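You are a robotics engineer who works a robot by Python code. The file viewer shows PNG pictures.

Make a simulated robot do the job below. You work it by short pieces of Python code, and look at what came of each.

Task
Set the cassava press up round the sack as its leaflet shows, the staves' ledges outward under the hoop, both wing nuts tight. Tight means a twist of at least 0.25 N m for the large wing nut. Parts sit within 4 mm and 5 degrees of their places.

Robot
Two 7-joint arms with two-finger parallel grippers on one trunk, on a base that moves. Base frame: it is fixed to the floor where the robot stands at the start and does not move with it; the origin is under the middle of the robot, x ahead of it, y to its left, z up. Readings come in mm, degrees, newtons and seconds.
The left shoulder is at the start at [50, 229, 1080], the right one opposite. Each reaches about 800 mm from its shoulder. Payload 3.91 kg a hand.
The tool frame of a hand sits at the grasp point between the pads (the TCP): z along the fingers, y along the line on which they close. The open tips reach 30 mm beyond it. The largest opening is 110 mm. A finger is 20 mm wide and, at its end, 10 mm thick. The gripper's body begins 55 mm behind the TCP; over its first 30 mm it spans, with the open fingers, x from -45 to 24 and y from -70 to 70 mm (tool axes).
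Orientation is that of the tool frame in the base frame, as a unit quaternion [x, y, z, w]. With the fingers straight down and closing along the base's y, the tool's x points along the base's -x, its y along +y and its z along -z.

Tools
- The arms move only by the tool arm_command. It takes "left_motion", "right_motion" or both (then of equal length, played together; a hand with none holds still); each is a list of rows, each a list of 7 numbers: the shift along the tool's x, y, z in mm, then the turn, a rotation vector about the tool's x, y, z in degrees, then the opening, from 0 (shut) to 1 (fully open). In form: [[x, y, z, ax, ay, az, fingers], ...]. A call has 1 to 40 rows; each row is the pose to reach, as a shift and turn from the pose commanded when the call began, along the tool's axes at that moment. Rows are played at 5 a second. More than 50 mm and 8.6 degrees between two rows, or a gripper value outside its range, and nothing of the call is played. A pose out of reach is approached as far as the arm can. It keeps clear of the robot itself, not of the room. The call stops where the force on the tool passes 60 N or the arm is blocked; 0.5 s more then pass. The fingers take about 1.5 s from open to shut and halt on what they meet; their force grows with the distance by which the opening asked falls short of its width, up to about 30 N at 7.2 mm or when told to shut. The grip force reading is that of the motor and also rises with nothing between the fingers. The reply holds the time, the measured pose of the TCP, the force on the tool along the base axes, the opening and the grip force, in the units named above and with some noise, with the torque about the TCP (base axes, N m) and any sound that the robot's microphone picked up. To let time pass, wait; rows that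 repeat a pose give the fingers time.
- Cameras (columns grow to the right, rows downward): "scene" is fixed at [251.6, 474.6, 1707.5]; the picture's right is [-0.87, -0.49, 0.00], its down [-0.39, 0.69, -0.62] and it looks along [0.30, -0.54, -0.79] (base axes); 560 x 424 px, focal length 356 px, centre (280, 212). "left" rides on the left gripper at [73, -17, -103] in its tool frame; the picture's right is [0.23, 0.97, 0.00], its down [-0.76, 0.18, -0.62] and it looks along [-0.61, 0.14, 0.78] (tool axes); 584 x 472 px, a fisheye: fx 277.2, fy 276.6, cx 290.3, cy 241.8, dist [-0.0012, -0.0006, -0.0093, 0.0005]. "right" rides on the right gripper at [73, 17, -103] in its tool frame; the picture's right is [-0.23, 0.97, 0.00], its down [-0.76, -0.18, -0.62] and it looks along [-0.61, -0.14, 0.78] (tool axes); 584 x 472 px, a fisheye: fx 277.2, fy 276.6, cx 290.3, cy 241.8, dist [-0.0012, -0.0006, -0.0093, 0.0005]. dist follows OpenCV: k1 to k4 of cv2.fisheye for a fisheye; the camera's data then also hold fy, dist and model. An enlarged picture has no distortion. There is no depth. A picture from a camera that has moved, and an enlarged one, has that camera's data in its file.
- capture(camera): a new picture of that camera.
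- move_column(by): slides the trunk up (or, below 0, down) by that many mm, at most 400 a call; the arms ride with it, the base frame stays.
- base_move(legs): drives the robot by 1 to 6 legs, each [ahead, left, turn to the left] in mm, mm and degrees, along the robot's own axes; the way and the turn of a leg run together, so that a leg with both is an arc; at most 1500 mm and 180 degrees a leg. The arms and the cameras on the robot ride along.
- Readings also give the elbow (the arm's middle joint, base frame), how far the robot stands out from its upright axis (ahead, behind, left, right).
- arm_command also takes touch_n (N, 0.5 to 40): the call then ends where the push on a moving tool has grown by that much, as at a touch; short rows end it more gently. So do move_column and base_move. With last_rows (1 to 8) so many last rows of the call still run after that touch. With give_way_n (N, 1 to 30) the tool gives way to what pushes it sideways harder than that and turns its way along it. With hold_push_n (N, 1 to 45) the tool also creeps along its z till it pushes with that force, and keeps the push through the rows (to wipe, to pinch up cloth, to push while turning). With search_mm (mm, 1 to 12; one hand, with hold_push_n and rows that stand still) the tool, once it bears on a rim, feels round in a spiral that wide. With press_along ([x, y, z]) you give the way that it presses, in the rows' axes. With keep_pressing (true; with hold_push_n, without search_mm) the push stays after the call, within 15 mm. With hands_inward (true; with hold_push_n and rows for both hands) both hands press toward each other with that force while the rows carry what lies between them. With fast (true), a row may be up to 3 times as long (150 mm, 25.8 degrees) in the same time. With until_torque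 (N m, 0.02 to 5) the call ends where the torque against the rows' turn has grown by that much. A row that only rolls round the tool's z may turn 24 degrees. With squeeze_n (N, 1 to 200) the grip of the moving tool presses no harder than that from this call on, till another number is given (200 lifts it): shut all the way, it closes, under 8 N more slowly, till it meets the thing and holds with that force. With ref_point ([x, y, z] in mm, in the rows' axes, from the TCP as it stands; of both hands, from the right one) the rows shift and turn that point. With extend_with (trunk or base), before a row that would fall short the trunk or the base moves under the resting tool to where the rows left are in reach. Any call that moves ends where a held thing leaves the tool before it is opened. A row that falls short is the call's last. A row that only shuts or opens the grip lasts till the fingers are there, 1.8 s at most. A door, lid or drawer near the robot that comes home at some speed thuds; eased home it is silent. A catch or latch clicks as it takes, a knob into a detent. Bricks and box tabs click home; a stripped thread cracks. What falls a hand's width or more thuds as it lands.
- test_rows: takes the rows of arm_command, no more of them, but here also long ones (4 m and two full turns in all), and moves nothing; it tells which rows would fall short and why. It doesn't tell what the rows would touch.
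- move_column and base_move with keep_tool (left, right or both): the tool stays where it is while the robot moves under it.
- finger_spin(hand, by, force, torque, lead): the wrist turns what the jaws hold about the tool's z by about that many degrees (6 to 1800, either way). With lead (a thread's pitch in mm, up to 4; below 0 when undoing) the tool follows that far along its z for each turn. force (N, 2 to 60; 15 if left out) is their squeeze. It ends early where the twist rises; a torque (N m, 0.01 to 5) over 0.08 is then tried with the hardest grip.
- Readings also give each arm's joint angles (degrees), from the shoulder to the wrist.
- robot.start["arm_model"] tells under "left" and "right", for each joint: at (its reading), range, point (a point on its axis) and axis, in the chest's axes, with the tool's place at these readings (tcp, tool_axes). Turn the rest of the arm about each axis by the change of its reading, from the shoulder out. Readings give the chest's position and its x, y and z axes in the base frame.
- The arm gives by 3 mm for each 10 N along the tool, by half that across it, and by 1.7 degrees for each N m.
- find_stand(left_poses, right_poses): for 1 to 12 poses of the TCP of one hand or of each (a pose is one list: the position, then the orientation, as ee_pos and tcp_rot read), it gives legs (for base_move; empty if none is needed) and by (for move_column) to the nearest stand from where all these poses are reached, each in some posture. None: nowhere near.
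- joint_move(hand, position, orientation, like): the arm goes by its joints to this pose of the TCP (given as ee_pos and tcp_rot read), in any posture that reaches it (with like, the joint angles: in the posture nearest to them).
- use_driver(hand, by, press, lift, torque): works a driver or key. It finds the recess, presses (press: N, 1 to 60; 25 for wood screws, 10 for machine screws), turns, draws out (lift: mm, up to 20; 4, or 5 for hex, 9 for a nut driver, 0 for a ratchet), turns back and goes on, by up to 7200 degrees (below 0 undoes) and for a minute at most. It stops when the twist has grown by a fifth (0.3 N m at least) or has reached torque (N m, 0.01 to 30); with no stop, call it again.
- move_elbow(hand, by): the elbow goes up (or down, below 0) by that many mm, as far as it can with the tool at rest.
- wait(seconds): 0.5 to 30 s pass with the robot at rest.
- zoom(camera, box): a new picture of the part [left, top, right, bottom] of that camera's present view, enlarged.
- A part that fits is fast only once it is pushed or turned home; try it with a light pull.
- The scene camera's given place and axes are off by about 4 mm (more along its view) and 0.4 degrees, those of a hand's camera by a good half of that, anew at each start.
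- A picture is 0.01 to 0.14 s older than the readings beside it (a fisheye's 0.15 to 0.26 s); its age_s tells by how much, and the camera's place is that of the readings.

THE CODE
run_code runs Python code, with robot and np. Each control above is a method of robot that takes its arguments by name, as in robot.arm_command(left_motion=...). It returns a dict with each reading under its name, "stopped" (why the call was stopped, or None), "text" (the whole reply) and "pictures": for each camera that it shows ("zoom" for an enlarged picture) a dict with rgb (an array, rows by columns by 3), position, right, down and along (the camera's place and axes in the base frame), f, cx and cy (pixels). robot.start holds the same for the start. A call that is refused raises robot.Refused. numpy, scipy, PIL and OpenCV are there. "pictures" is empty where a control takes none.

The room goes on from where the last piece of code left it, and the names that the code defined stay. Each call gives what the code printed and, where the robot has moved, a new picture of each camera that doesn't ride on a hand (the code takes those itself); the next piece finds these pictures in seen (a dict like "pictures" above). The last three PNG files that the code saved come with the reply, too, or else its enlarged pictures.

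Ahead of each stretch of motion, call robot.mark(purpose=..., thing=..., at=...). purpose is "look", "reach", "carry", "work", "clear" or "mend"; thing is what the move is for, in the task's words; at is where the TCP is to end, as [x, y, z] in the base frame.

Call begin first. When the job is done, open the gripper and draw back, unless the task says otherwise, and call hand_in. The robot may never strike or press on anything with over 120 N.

Request:
begin()

```text
The code runs in /workdir/runs/start0.
time: 0.0
left_ee_pos: [439.5, 52.6, 1058.2]
left_tcp_rot: [0.0, 1.0, 0.0, 0.0]
left_force: [0.2, 0.4, -0.4]
left_ft_torque: [0.0, -0.02, 0.0]
left_width: 110.0
left_grasp_force: 0.1
left_joint angles: [95.9, 18.0, -66.5, 89.9, 96.1, -115.2, 74.4]
left_elbow: [348.6, 308.8, 1120.9]
right_ee_pos: [380.0, -293.7, 1114.2]
right_tcp_rot: [0.001, 1.0, 0.0, 0.0]
right_force: [0.5, -0.5, 0.2]
right_ft_torque: [0.01, 0.02, 0.03]
right_width: 110.0
right_grasp_force: 0.1
right_joint angles: [-16.8, 131.3, 37.2, 104.7, -48.5, 92.1, -144.7]
right_elbow: [127.1, -454.4, 1279.0]
trunk travel left (down, up): [-300.0, 203.0]
robot x, y, heading: [-1.4, 1.8, 0.1]
stands out: [485.0, 295.0, 375.0, 529.0]
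chest position: [-0.6, -0.8, 1080.1]
chest axes: [[1.0, 0.0, 0.0], [0.0, 1.0, 0.0], [0.0, 0.0, 1.0]]
at 0 s; pictures: scene
```

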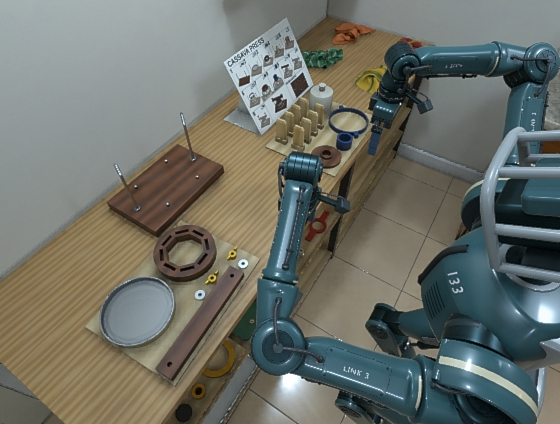

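```python
from PIL import Image
print(robot.start.keys())
print(robot.start["arm_model"])
p=robot.start['pictures']['scene']
print({k:v for k,v in p.items() if k!='rgb'})
def save(pic,name,s=1):
    im=Image.fromarray(pic['rgb'])
    if s!=1: im=im.resize((int(im.width*s),int(im.height*s)),Image.LANCZOS)
    im.save(name)
r=robot.zoom(camera='scene',box=[215,10,325,140])
print(r['text'])
z=r['pictures']['zoom']; print({k:v for k,v in z.items() if k!='rgb'}, z['rgb'].shape)
save(z,'z1.png')
r=robot.zoom(camera='scene',box=[260,70,400,180]); save(r['pictures']['zoom'],'z2.png')
r=robot.zoom(camera='scene',box=[70,100,280,400]); save(r['pictures']['zoom'],'z3.png')
```

```text
dict_keys(['stopped', 'text', 'time', 'left_ee_pos', 'left_tcp_rot', 'left_force', 'left_ft_torque', 'left_width', 'left_grasp_force', 'left_joint angles', 'left_elbow', 'right_ee_pos', 'right_tcp_rot', 'right_force', 'right_ft_torque', 'right_width', 'right_grasp_force', 'right_joint angles', 'right_elbow', 'trunk travel left (down, up)', 'robot x, y, heading', 'stands out', 'chest position', 'chest axes', 'pictures', 'arm_model'])
{'left': {'at': [95.86, 18.02, -66.54, 89.87, 96.09, -115.17, 74.37], 'range': [[-66.0, 170.0], [-23.0, 147.0], [-147.0, 147.0], [2.0, 144.0], [-164.0, 164.0], [-115.0, 115.0], [-172.0, 172.0]], 'point': [[50.0, 164.6, 0.0], [50.0, 229.0, 0.0], [138.0, 257.8, 9.0], [348.1, 307.5, 38.6], [390.4, 230.0, 81.3], [440.1, 52.2, 168.1], [440.2, 52.2, 113.1]], 'axis': [[0.0, -1.0, 0.0], [-0.1021, 0.0, 0.9948], [-0.946, -0.3094, -0.0971], [0.2162, -0.3786, -0.8999], [-0.2439, 0.8716, -0.4253], [-0.963, -0.2695, -0.0001], [-0.0001, 0.0, 1.0]], 'slides': [False, False, False, False, False, False, False], 'tcp': [440.2, 52.2, -21.9], 'tool_axes': [[-1.0, -0.0001, -0.0001], [-0.0001,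 1.0, 0.0], [0.0001, 0.0, -1.0]]}, 'right': {'at': [-16.81, 131.27, 37.18, 104.7, -48.49, 92.13, -144.74], 'range': [[-66.0, 170.0], [-23.0, 147.0], [-147.0, 147.0], [2.0, 144.0], [-164.0, 164.0], [-115.0, 115.0], [-172.0, 172.0]], 'point': [[50.0, -164.6, 0.0], [50.0, -229.0, 0.0], [67.7, -298.9, 58.7], [127.0, -454.0, 199.8], [213.6, -411.2, 216.7], [380.2, -293.6, 224.3], [380.2, -293.6, 169.3]], 'axis': [[0.0, -1.0, 0.0], [-0.9572, 0.0, 0.2893], [0.1908, -0.7516, 0.6314], [-0.4053, 0.5256, 0.748], [0.8164, 0.5763, 0.0374], [-0.5767, 0.8169, -0.0004], [0.0004, -0.0002, -1.0]], 'slides': [False, False, False, False, False, False, False], 'tcp': [380.3, -293.7, 34.3], 'tool_axes': [[-1.0, 0.0006, -0.0004], [0.0006, 1.0, -0.0002], [0.0004, -0.0002, -1.0]]}}
{'position': array([ 251.6,  474.6, 1707.5]), 'right': array([-0.8706, -0.492 ,  0.    ]), 'down': array([-0.3874,  0.6856, -0.6164]), 'along': array([ 0.3032, -0.5366, -0.7875]), 'f': 355.8, 'cx': 280.0, 'cy': 212.0, 'age_s': 0.115}
3.26 times; it has an f, cx and cy of its own
{'position': array([ 251.6,  474.6, 1707.5]), 'right': array([-0.8706, -0.492 ,  0.    ]), 'down': array([-0.3874,  0.6856, -0.6164]), 'along': array([ 0.3032, -0.5366, -0.7875]), 'f': 1160.4, 'cx': 312.6, 'cy': 658.8, 'age_s': 0.115} (424, 560, 3)
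at 0 s; pictures: z1.png, z2.png, z3.png
```

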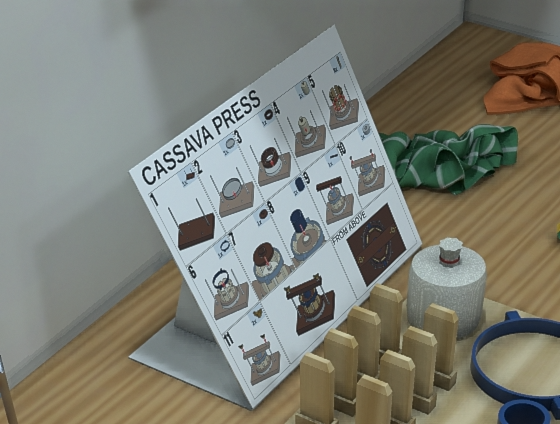

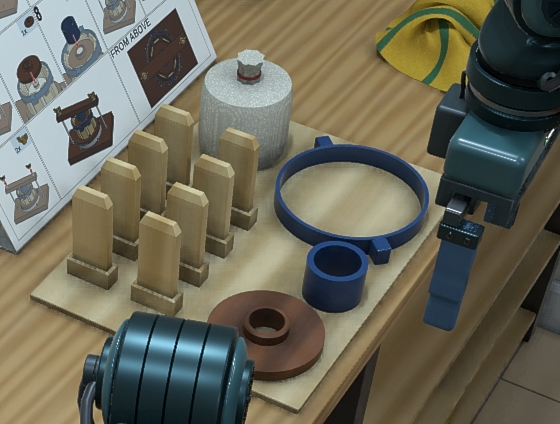

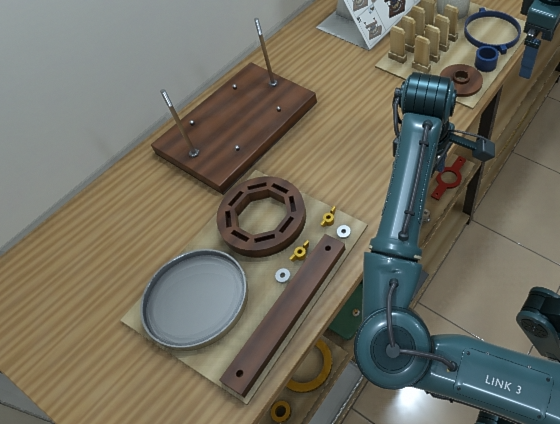

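```python
import cv2
def Z(cam,box):
    return robot.zoom(camera=cam,box=[float(b) for b in box])['pictures']['zoom']
def proj(pic,P):
    d=np.asarray(P,float)-pic['position']
    x=d@pic['right'];y=d@pic['down'];z=d@pic['along']
    if 'dist' in pic and pic['dist'] is not None and pic.get('model','')!='pinhole':
        k=pic['dist']; r=np.hypot(x,y); th=np.arctan2(r,z)
        td=th*(1+k[0]*th**2+k[1]*th**4+k[2]*th**6+k[3]*th**8)
        s=td/np.maximum(r,1e-9)
        return np.stack([pic['cx']+pic['f']*x*s,pic['cy']+pic.get('fy',pic['f'])*y*s],-1)
    return np.stack([pic['cx']+pic['f']*x/z,pic['cy']+pic['f']*y/z],-1)
def ray(pic,u,v):
    x=(u-pic['cx'])/pic['f']; y=(v-pic['cy'])/pic.get('fy',pic['f'])
    if 'dist' in pic and pic['dist'] is not None:
        k=pic['dist']; td=np.hypot(x,y); th=td
        for _ in range(20):
            th=td/(1+k[0]*th**2+k[1]*th**4+k[2]*th**6+k[3]*th**8)
        s=np.sin(th)/max(td,1e-9)
        d=x*s*np.array(pic['right'])+y*s*np.array(pic['down'])+np.cos(th)*np.array(pic['along'])
    else:
        d=x*np.array(pic['right'])+y*np.array(pic['down'])+np.array(pic['along'])
    return d/np.linalg.norm(d)
def onz(pic,u,v,z):
    d=ray(pic,u,v); p=np.array(pic['position']); return p+d*(z-p[2])/d[2]
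def tri(obs):
    A=np.zeros((3,3));b=np.zeros(3)
    for pic,u,v in obs:
        d=ray(pic,u,v);M=np.eye(3)-np.outer(d,d);A+=M;b+=M@np.array(pic['position'])
    P=np.linalg.solve(A,b)
    res=[np.linalg.norm(np.cross(P-np.array(pic['position']),ray(pic,u,v))) for pic,u,v in obs]
    return P,res
z=Z('scene',[215,10,325,140])
za=Z('scene',[218,14,318,85]); zb=Z('scene',[218,65,318,136])
# homography unwarp
def z2scene(z,u,v):
    return proj(robot.start['pictures']['scene'],z['position']+ray(z,u,v)*1000)
cs=[(129,167),(335,25),(421,248),(253,408)]
out=np.zeros((1100,1500,3),np.float32);w=np.zeros((1100,1500,1),np.float32)
for bx in [[218,14,306,82],[235,14,323,82],[218,45,306,113],[235,45,323,113],[218,72,306,140],[235,72,323,140]]:
    zz=Z('scene',bx)
    src=np.array([proj(zz,z['position']+ray(z,*c)*1000) for c in cs],np.float32)
    H=cv2.getPerspectiveTransform(src,np.array([[0,0],[1500,0],[1500,1100],[0,1100]],np.float32))
    out+=cv2.warpPerspective(zz['rgb'].astype(np.float32),H,(1500,1100),flags=cv2.INTER_CUBIC)
    w+=cv2.warpPerspective(np.ones(zz['rgb'].shape[:2],np.float32),H,(1500,1100),flags=cv2.INTER_CUBIC)[...,None]
Image.fromarray(np.clip(out/np.maximum(w,1e-3),0,255).astype(np.uint8)).save('leaf.png')
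L0=robot.capture(camera='left')['pictures']['left'];R0=robot.capture(camera='right')['pictures']['right']
print({k:v for k,v in L0.items() if k!='rgb'})
save(L0,'l.png',1.5);save(R0,'r.png',1.5)
```

```text
{'position': array([ 366.5,   34.9, 1160. ]), 'right': array([-0.2276,  0.9737, -0.001 ]), 'down': array([0.7615, 0.1787, 0.6229]), 'along': array([ 0.6068,  0.1411, -0.7822]), 'f': 277.2, 'cx': 290.3, 'cy': 241.8, 'fy': 276.6, 'dist': array([-0.0012, -0.0006, -0.0093,  0.0005]), 'model': 'fisheye', 'age_s': 0.187}
at 0 s; pictures: leaf.png, l.png, r.png
```

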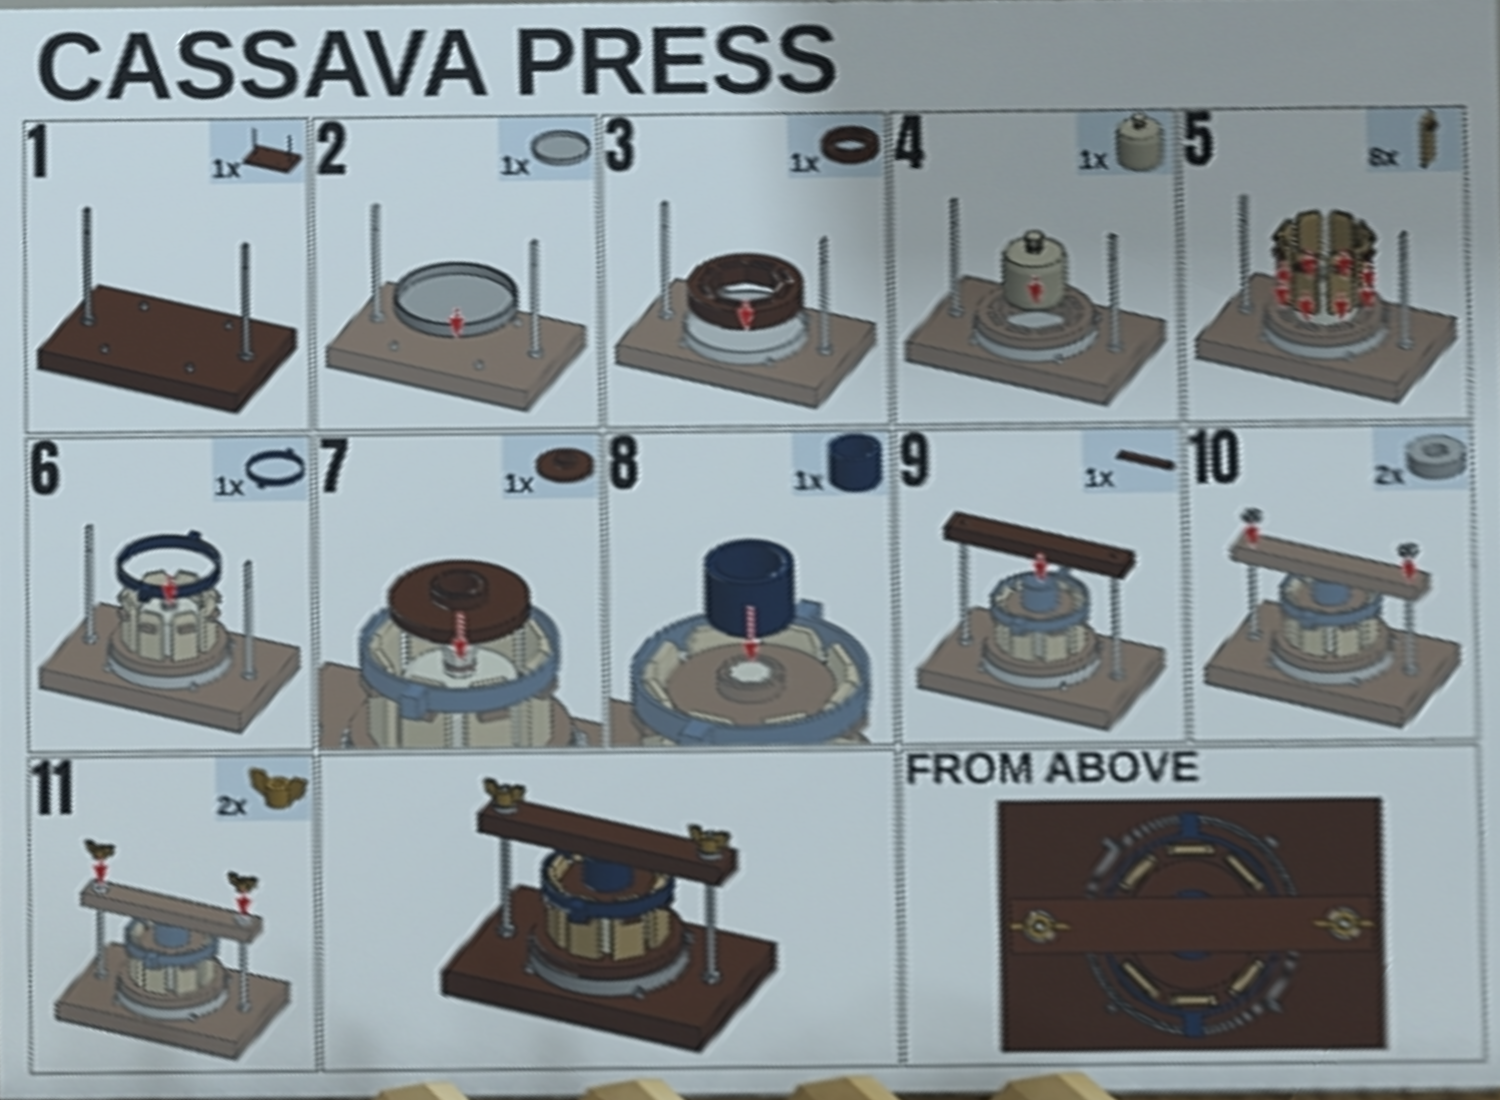

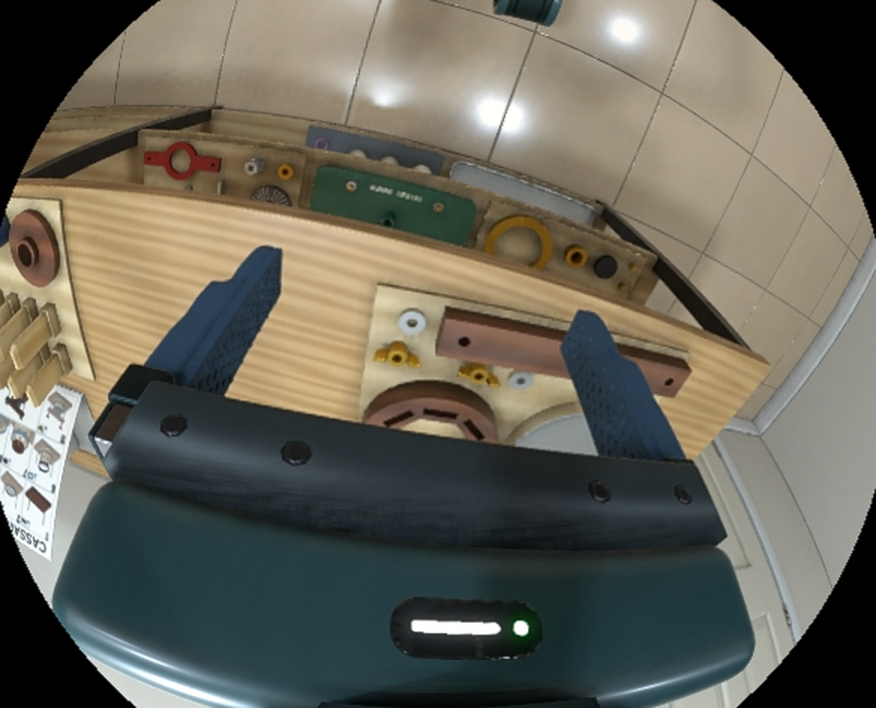

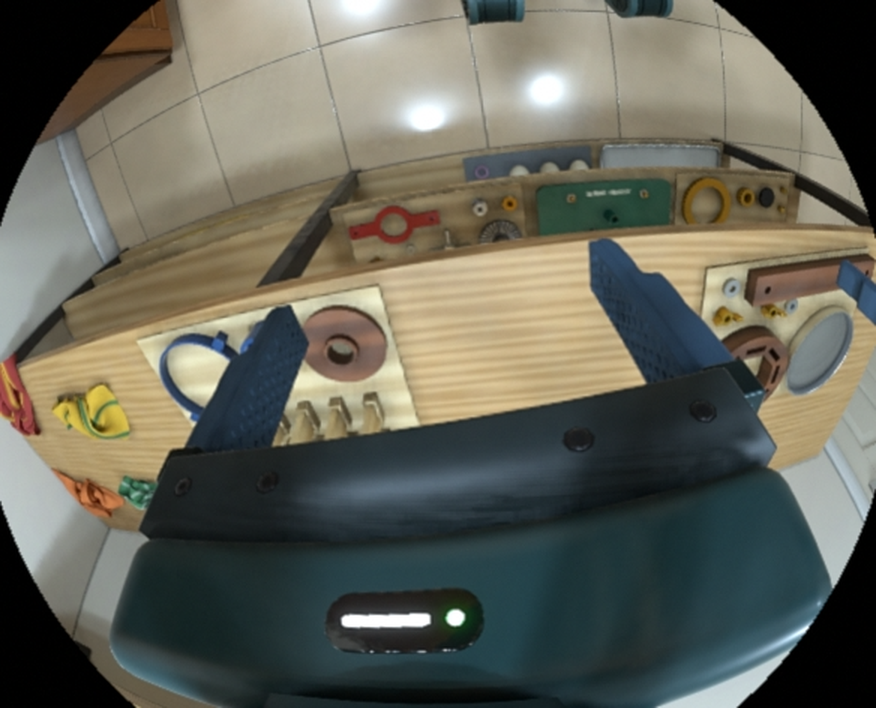

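```python
S0=robot.start['pictures']['scene']
def sheet(pics,name,cols=2,s=1.0):
    ims=[Image.fromarray(p['rgb'] if isinstance(p,dict) else p) for p in pics]
    w=max(i.width for i in ims);h=max(i.height for i in ims)
    rows=(len(ims)+cols-1)//cols
    o=Image.new('RGB',(w*cols,h*rows))
    for k,i in enumerate(ims): o.paste(i,((k%cols)*w,(k//cols)*h))
    if s!=1:o=o.resize((int(o.width*s),int(o.height*s)),Image.LANCZOS)
    o.save(name)
A1=Z('scene',[100,105,232,240]);A2=Z('scene',[145,218,245,293]);A3=Z('scene',[85,265,205,390]);A4=Z('scene',[180,240,268,310])
A5=Z('scene',[260,88,346,160]);A6=Z('scene',[300,78,386,178])
save(A1,'a.png',2);save(A2,'b.png',2);save(A5,'c.png',2)
```

```text
at 0 s; pictures: a.png, b.png, c.png
```

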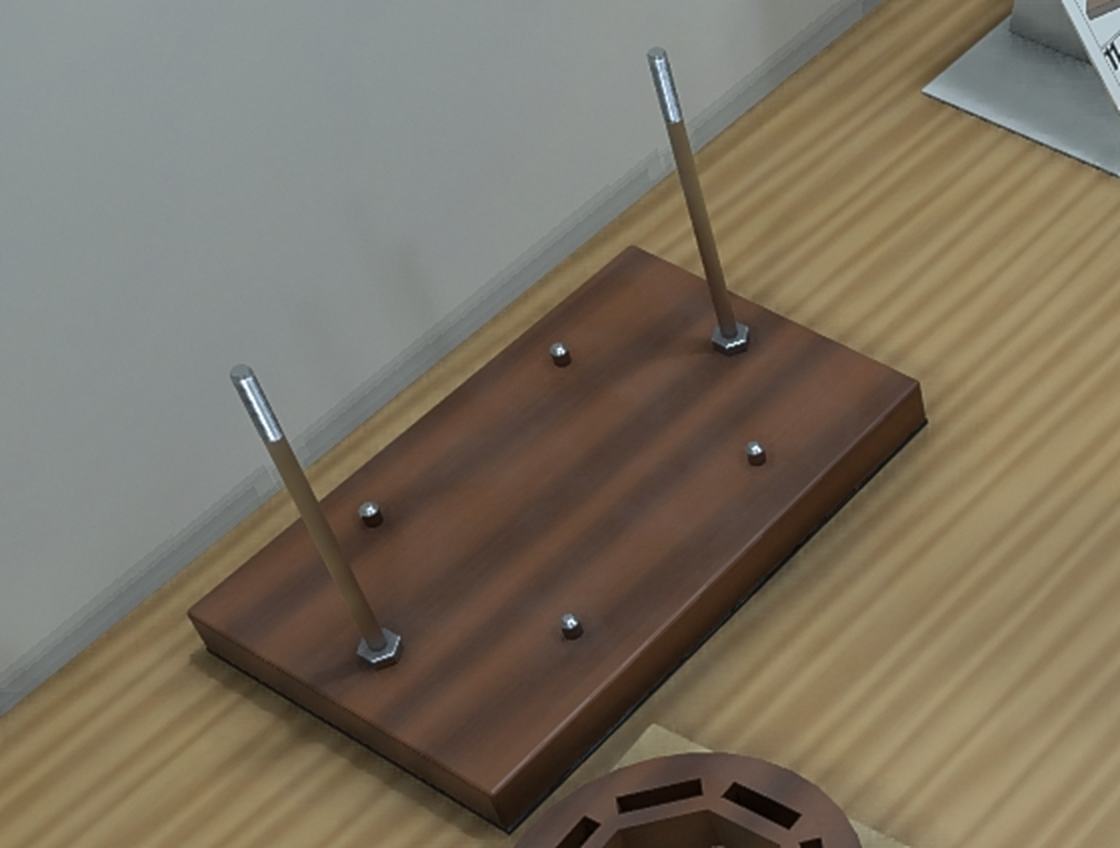

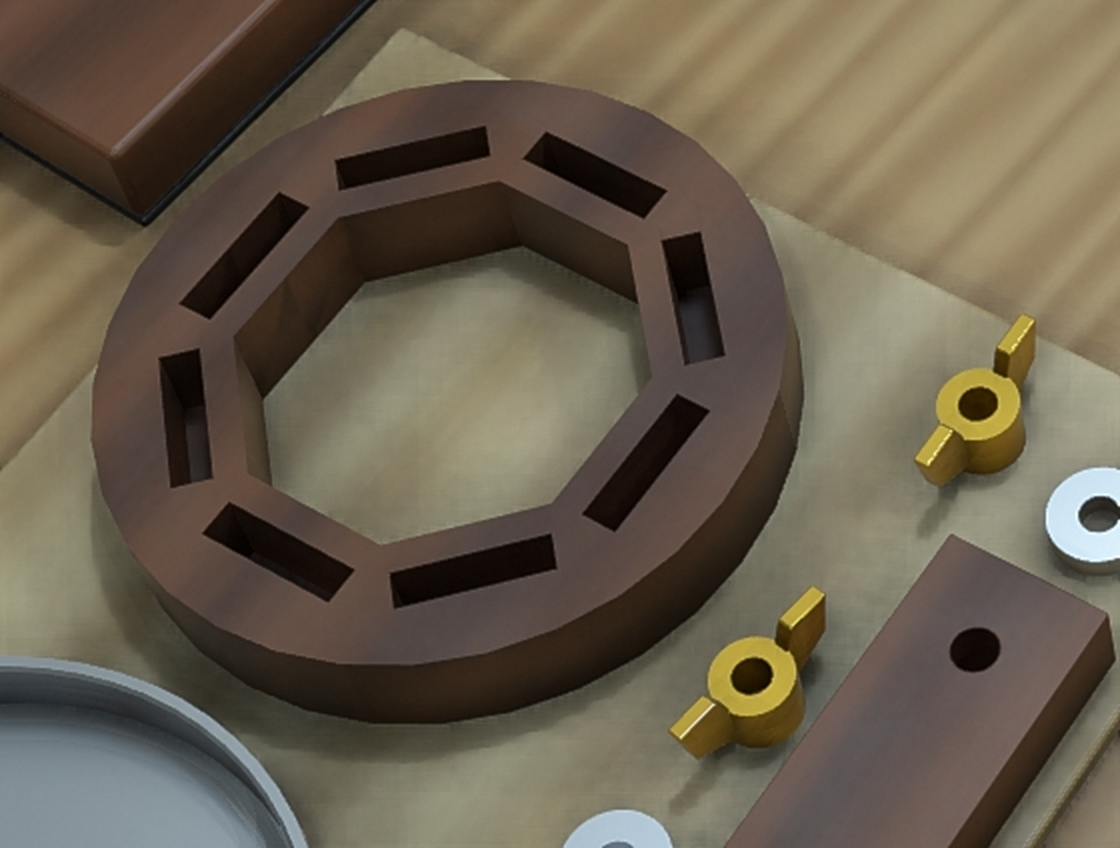

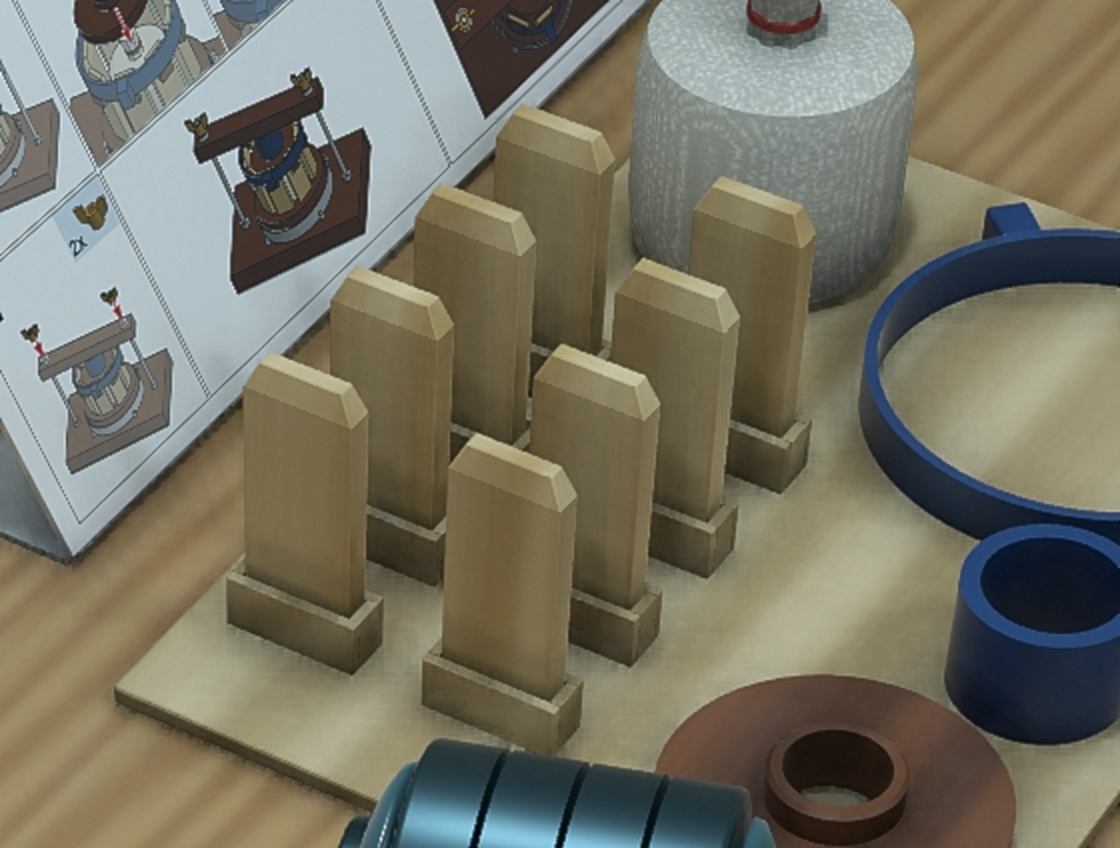

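```python
save(A3,'a.png',2);save(A4,'b.png',2);save(A6,'c.png',2)
```

```text
at 0 s; pictures: a.png, b.png, c.png
```

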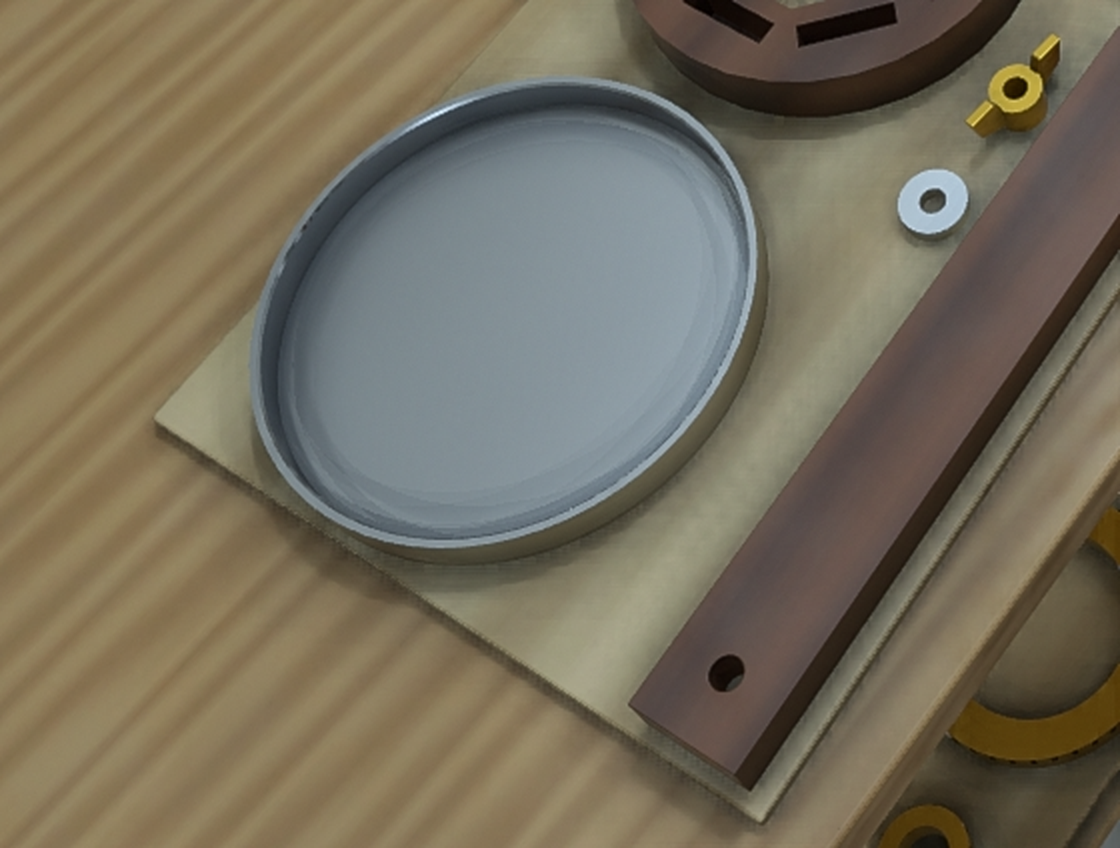

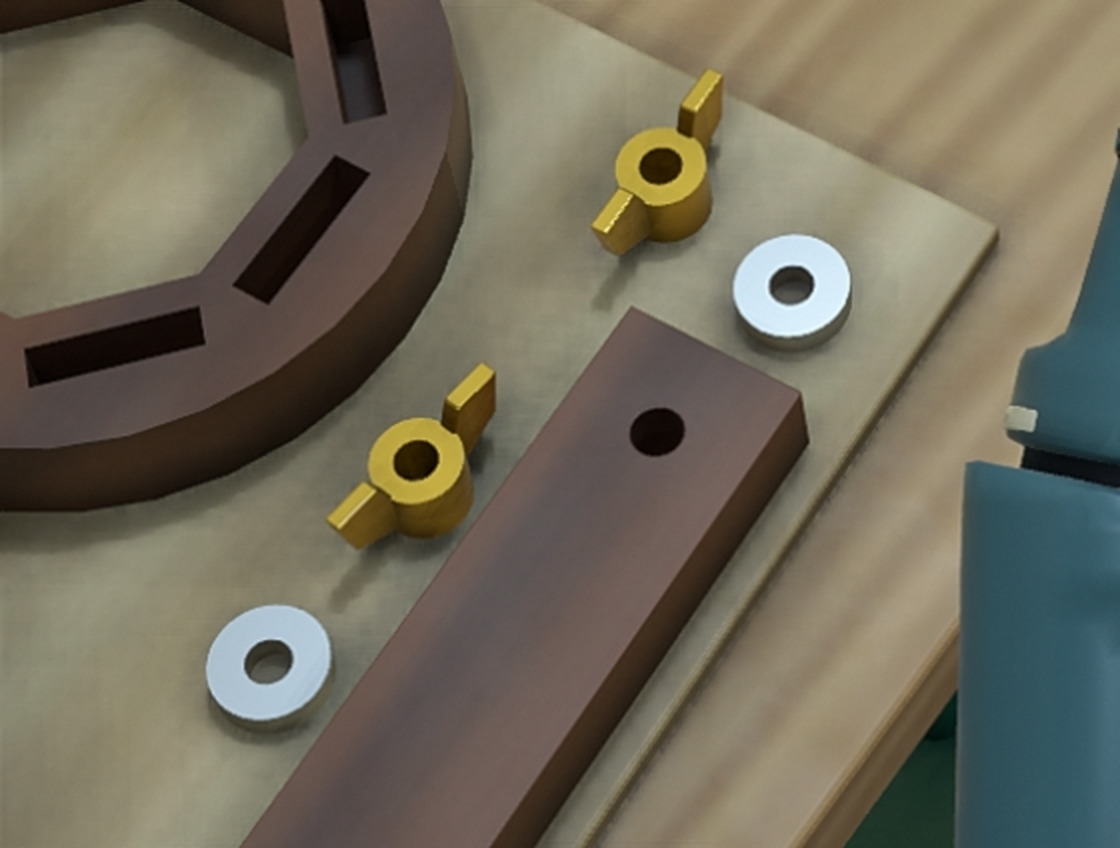

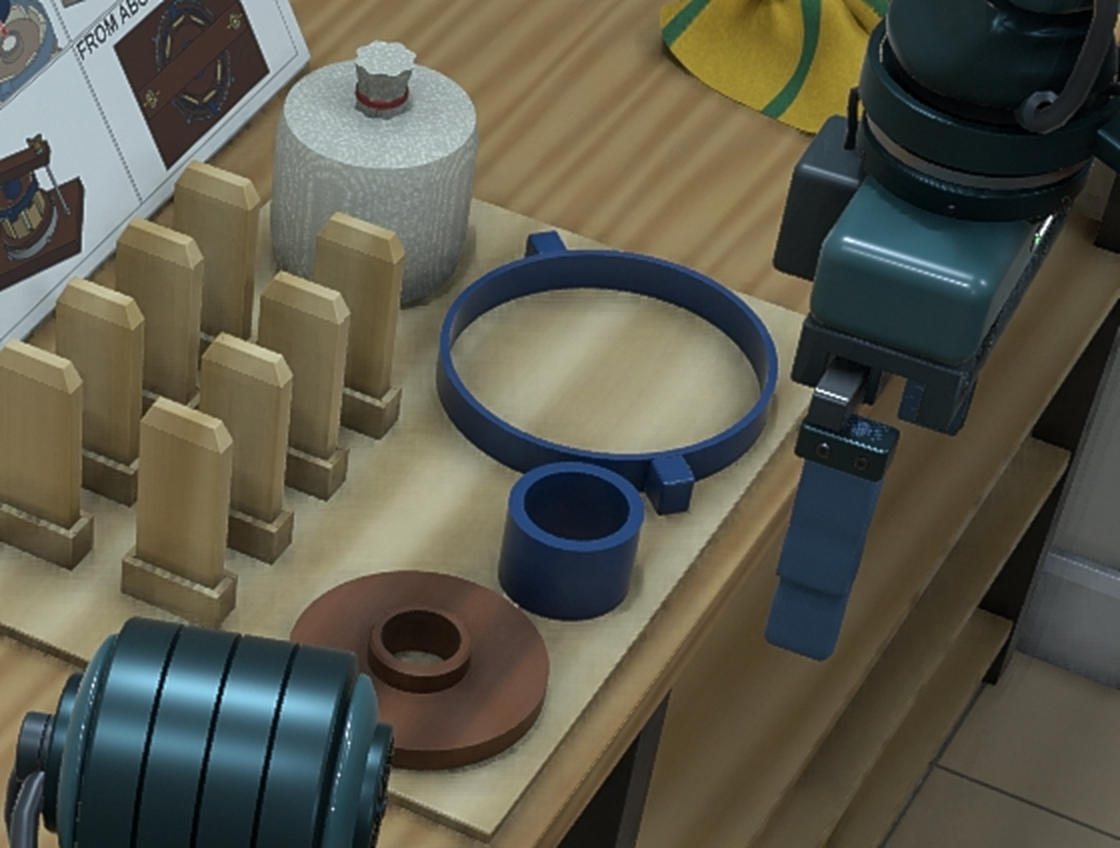

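```python
B1=Z('left',[230,175,370,300]);B2=Z('right',[80,180,290,310]);B3=Z('right',[170,230,280,310])
save(B1,'a.png',2);save(B2,'b.png',2);save(B3,'c.png',2)
print({k:v for k,v in B1.items() if k!='rgb'})
```

```text
{'position': array([ 366.5,   34.9, 1160. ]), 'right': array([-0.2276,  0.9737, -0.001 ]), 'down': array([0.7615, 0.1787, 0.6229]), 'along': array([ 0.6068,  0.1411, -0.7822]), 'f': 1107.9, 'cx': 249.5, 'cy': 310.8, 'age_s': 0.187}
at 0 s; pictures: a.png, b.png, c.png
```

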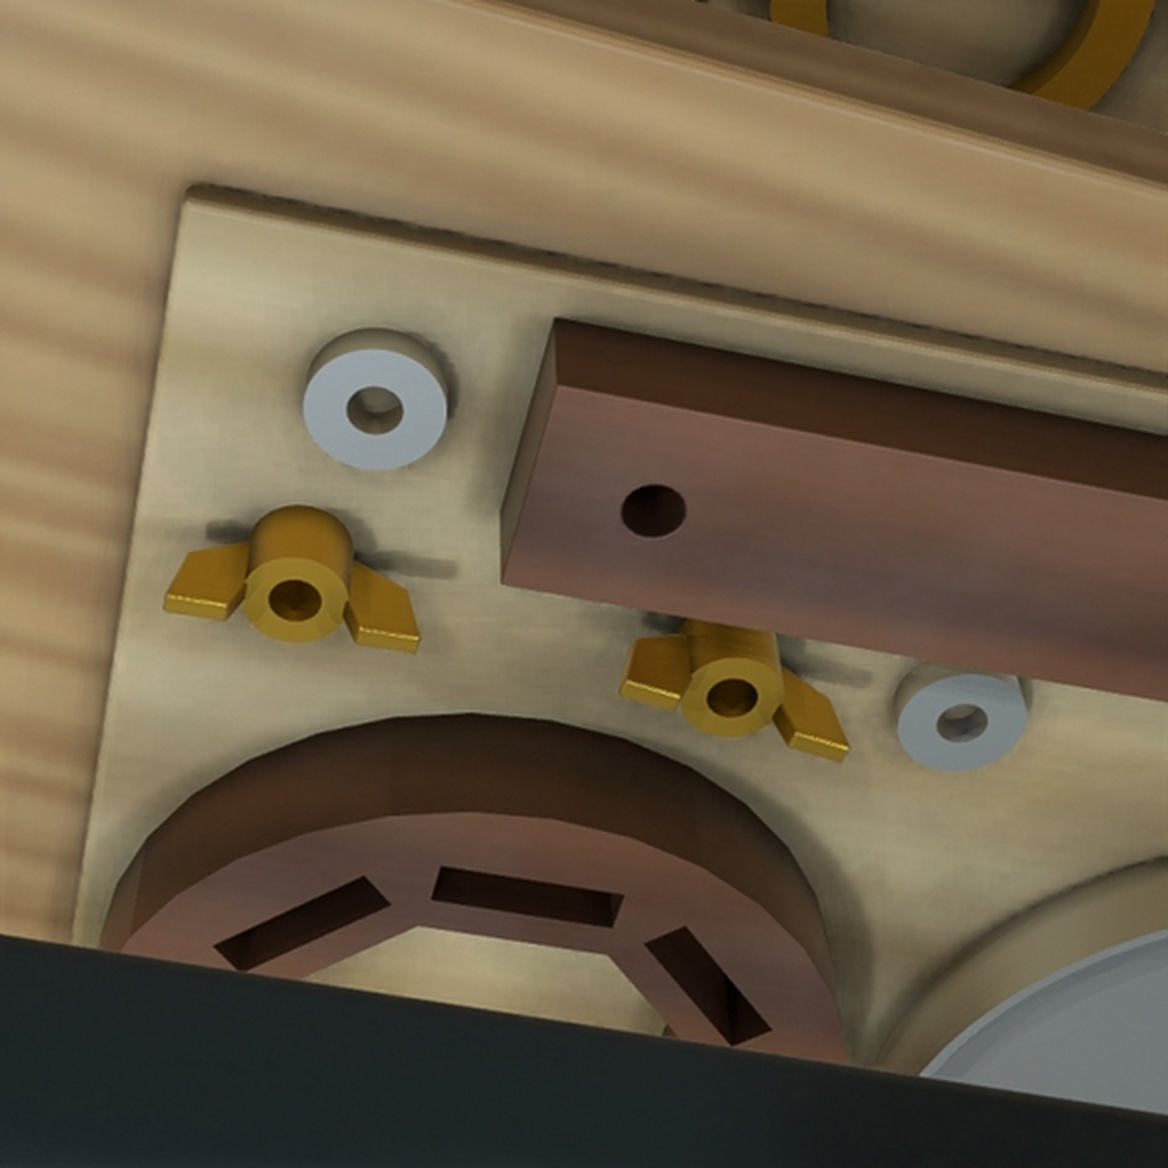

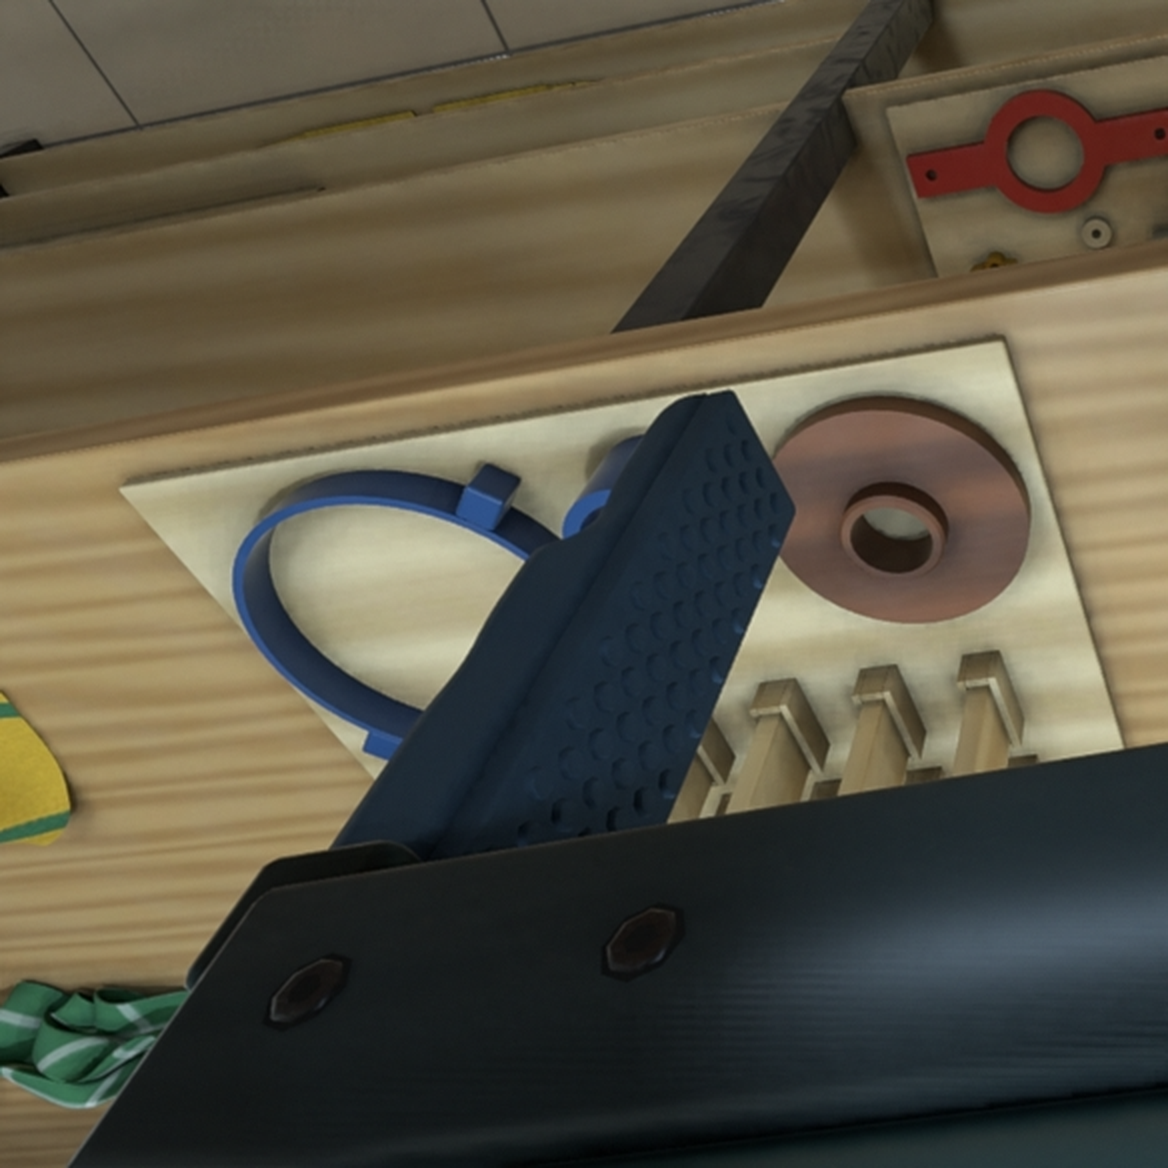

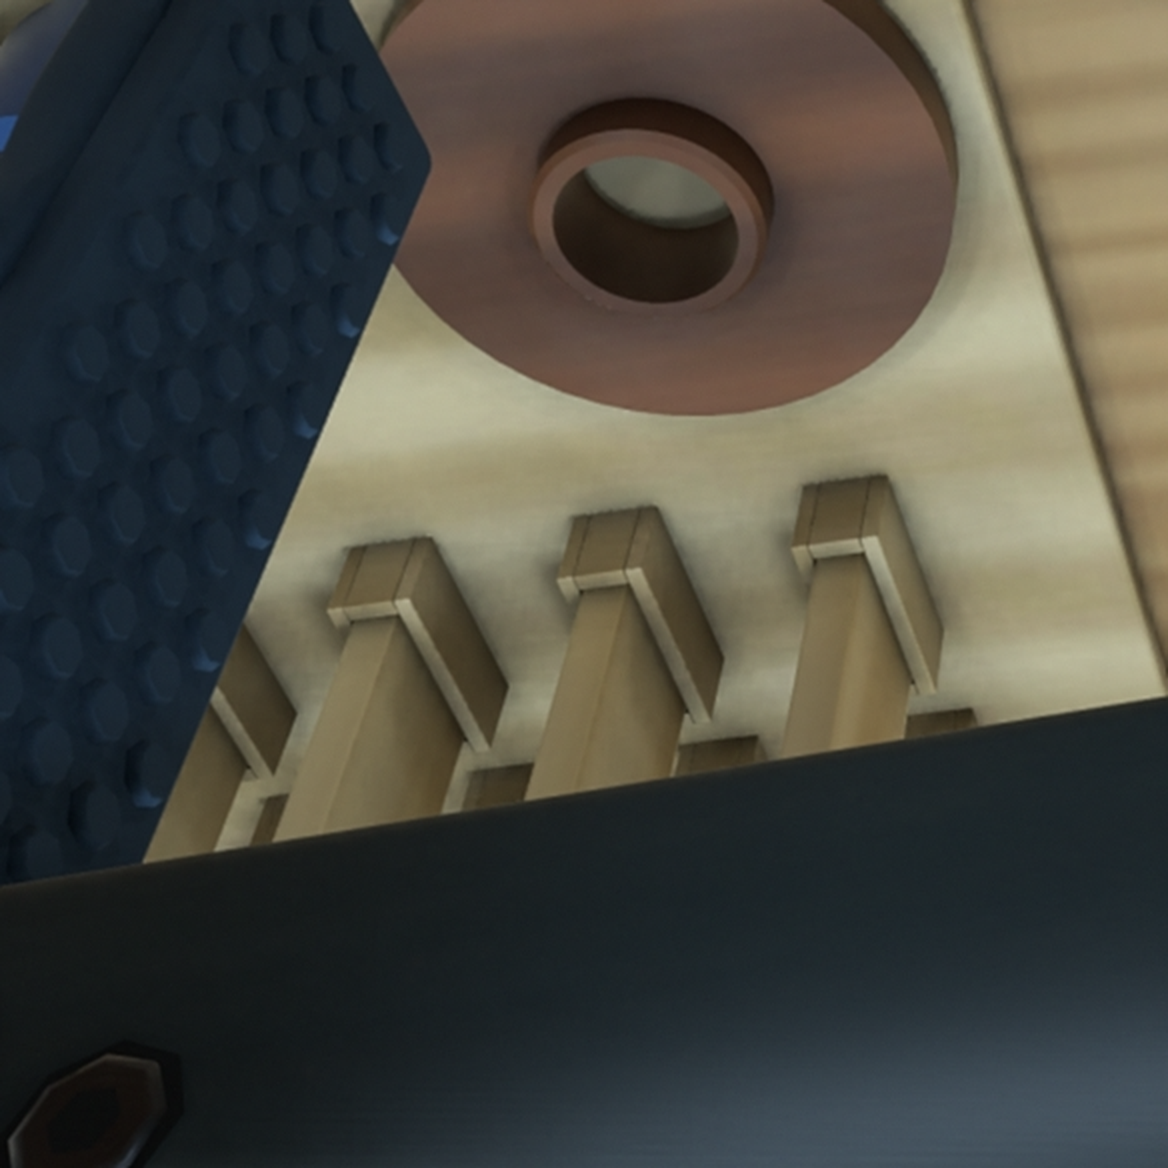

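```python
np.set_printoptions(precision=1,suppress=True)
def T2(*obs,s=2):
    P,res=tri([(p,u/s,v/s) for p,u,v in obs]); return P,np.array(res)
for n,a,b in [('w1',(791,286),(375,409)),('w2',(269,662),(962,722)),('n1',(661,166),(296,599)),('n2',(416,460),(732,697)),('barhole',(657,432),(654,510)),
 ('bc1',(631,307),(502,582)),('bc2',(801,393),(557,385)),('bc2b',(809,441),(555,318)),('board',(997,229),(186,196)),
 ('s1',(370,173),(440,866)),('s2',(336,155),(431,898)),('s3',(268,304),(624,895)),('s4',(233,285),(613,928))]:
    print(n,*T2((A4,*a),(B1,*b)))
for n,a,b in [('board',(490,833),(1003,340)),('boss',(420,641),(894,535)),('lug',(672,468),(481,507))]:
    print(n,*T2((A6,*a),(B2,*b)))
```

```text
w1 [608.9  66.6 783.4] [1.8 1.8]
w2 [658.2 209.8 786.7] [1.9 1.9]
n1 [650.8  59.  795.4] [2.1 2.1]
n2 [655.1 154.6 796.4] [1.9 1.9]
barhole [607.4 123.3 802.5] [1.7 1.7]
bc1 [631.9  98.4 802. ] [1.9 1.9]
bc2 [584.1  97.7 801.4] [1.7 1.7]
bc2b [584.1  97.6 777. ] [1.5 1.5]
board [577.6  22.2 770.6] [1.6 1.6]
s1 [704.5 101.9 810.9] [2.5 2.5]
s2 [714.5 102.  811.2] [2.4 2.4]
s3 [703.5 143.4 811.5] [2.3 2.3]
s4 [713.6 143.6 812.2] [2.4 2.4]
board [ 517.6 -395.9  780.4] [0.1 0.1]
boss [ 584.9 -464.7  804.2] [0.2 0.2]
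lug [ 535.7 -638.3  795.2] [0.2 0.2]
at 0 s; pictures: none, as the robot has not moved
```

```python
def O(p,u,v,z,s=2): return onz(p,u/s,v/s,z)
zt=770
print('base top corners');
for zb in (796,):
  for c in [(633,245),(920,380),(494,793),(187,613)]: print(O(A1,*c,zb))
  print('bottom');
  for c in [(928,422),(508,833),(207,650)]: print(O(A1,*c,zt))
  print('pins');
  for c in [(561,360),(757,459),(572,632),(372,520)]: print(O(A1,*c,zb))
  print('rod feet')
  for c in [(731,343),(380,654)]: print(O(A1,*c,zb))
def vert_h(p,foot,u,v,s=2):
    d=ray(p,u/s,v/s);o=np.array(p['position'])
    t=((foot[:2]-o[:2])@d[:2])/(d[:2]@d[:2]); return o+d*t
print(vert_h(A1,O(A1,731,343,796),656,52),vert_h(A1,O(A1,380,654,796),241,372))
print(vert_h(A1,O(A1,928,422,zt),920,380),vert_h(A1,O(A1,508,833,zt),494,793))
print('table edge',[O(S0,u,v,zt,1) for u,v in [(160,412),(240,310),(352,160),(395,100)]])
print('table back',[O(S0,u,v,zt,1) for u,v in [(0,278),(100,203),(326,18)]])
print('pan',[O(A3,*c,795) for c in [(251,370),(560,77),(758,260),(460,546)]])
print('bar',[O(A3,*c,802) for c in [(629,705),(740,777),(726,673)]],[O(A4,*c,802) for c in [(631,307),(801,393),(657,432)]])
print('stave feet',[O(A5,*c,776) for c in [(227,623),(352,672),(383,645),(423,702),(555,755),(582,725),(632,665),(707,577),(780,492)]])
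print('leaflet',[O(S0,u,v,zt,1) for u,v in [(224,119),(261,135),(313,86)]])
```

```text
base top corners
[1106.  -241.5  796. ]
[ 886.7 -231.8  796. ]
[903.3 111.  796. ]
[1123.5  102.2  796. ]
bottom
[ 880.7 -225.7  770. ]
[899.1 116.  770. ]
[1119.6  105.   770. ]
pins
[1077.9 -142.7  796. ]
[ 930.  -135.5  796. ]
[937.7  12.1 796. ]
[1085.1    4.8  796. ]
rod feet
[1000.7 -202.6  796. ]
[1015.    72.8  796. ]
[1000.2 -203.1  999.9] [1014.3   71.5  998.8]
[ 881.  -225.5  804.2] [898.  114.  803.5]
table edge [array([565. , 486.8, 770. ]), array([539.9, 188.2, 770. ]), array([ 498.5, -515.3,  770. ]), array([ 478.7, -965.2,  770. ])]
table back [array([1204.3,  451.5,  770. ]), array([1166.7,  104.1,  770. ]), array([ 1086.2, -1548.3,   770. ])]
pan [array([839.9, 399.9, 795. ]), array([823.5, 245.3, 795. ]), array([698. , 267.8, 795. ]), array([721.2, 409.8, 795. ])]
bar [array([625.8, 421.9, 802. ]), array([576.1, 421. , 802. ]), array([603. , 396.7, 802. ])] [array([630.1,  99.5, 802. ]), array([582.2,  98.9, 802. ]), array([605.9, 124.1, 802. ])]
stave feet [array([ 803.4, -459.7,  776. ]), array([ 755.2, -458.9,  776. ]), array([ 752.7, -475.7,  776. ]), array([ 727.7, -457.5,  776. ]), array([ 678.3, -456.2,  776. ]), array([ 677.2, -473.3,  776. ]), array([ 676. , -507.6,  776. ]), array([ 673.8, -559.8,  776. ]), array([ 671.5, -612.3,  776. ])]
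leaflet [array([1062. , -480.8,  770. ]), array([ 873. , -469.5,  770. ]), array([ 843.9, -884.2,  770. ])]
at 0 s; pictures: none, as the robot has not moved
```

```python
dn=[0,1,0,0]
for nm,kw in [('L press',dict(left_poses=[[1000,-60,850]+dn,[1000,-60,1050]+dn])),('R press',dict(right_poses=[[1000,-60,850]+dn,[1000,-60,1050]+dn])),
  ('L press+pan',dict(left_poses=[[1000,-60,850]+dn,[1000,-60,1050]+dn,[700,300,810]+dn])),
  ('R press+staves',dict(right_poses=[[1060,-60,920]+dn,[1000,-60,1050]+dn,[780,-620,880]+dn])),
  ('R staves',dict(right_poses=[[780,-620,880]+dn]))]:
    try:
        r=robot.find_stand(**kw); print(nm,r['text'])
    except Exception as e: print(nm,e)
print([O(S0,u,v,150,1) for u,v in [(372,322),(345,400)]])
Q=Z('scene',[300,200,560,424]);save(Q,'a.png',2)
Q=Z('left',[0,180,110,380]);save(Q,'b.png',2)
```

```text
L press legs: None
by: None
R press legs: None
by: None
L press+pan legs: None
by: None
R press+staves legs: None
by: None
R staves legs: [[150.0, -300.0, 0.0], [0.0, 0.0, 30.0]]
by: 0.0
[array([ 185.2, -244.9,  150. ]), array([166.9, 104.9, 150. ])]
at 0 s; pictures: scene, a.png, b.png
```

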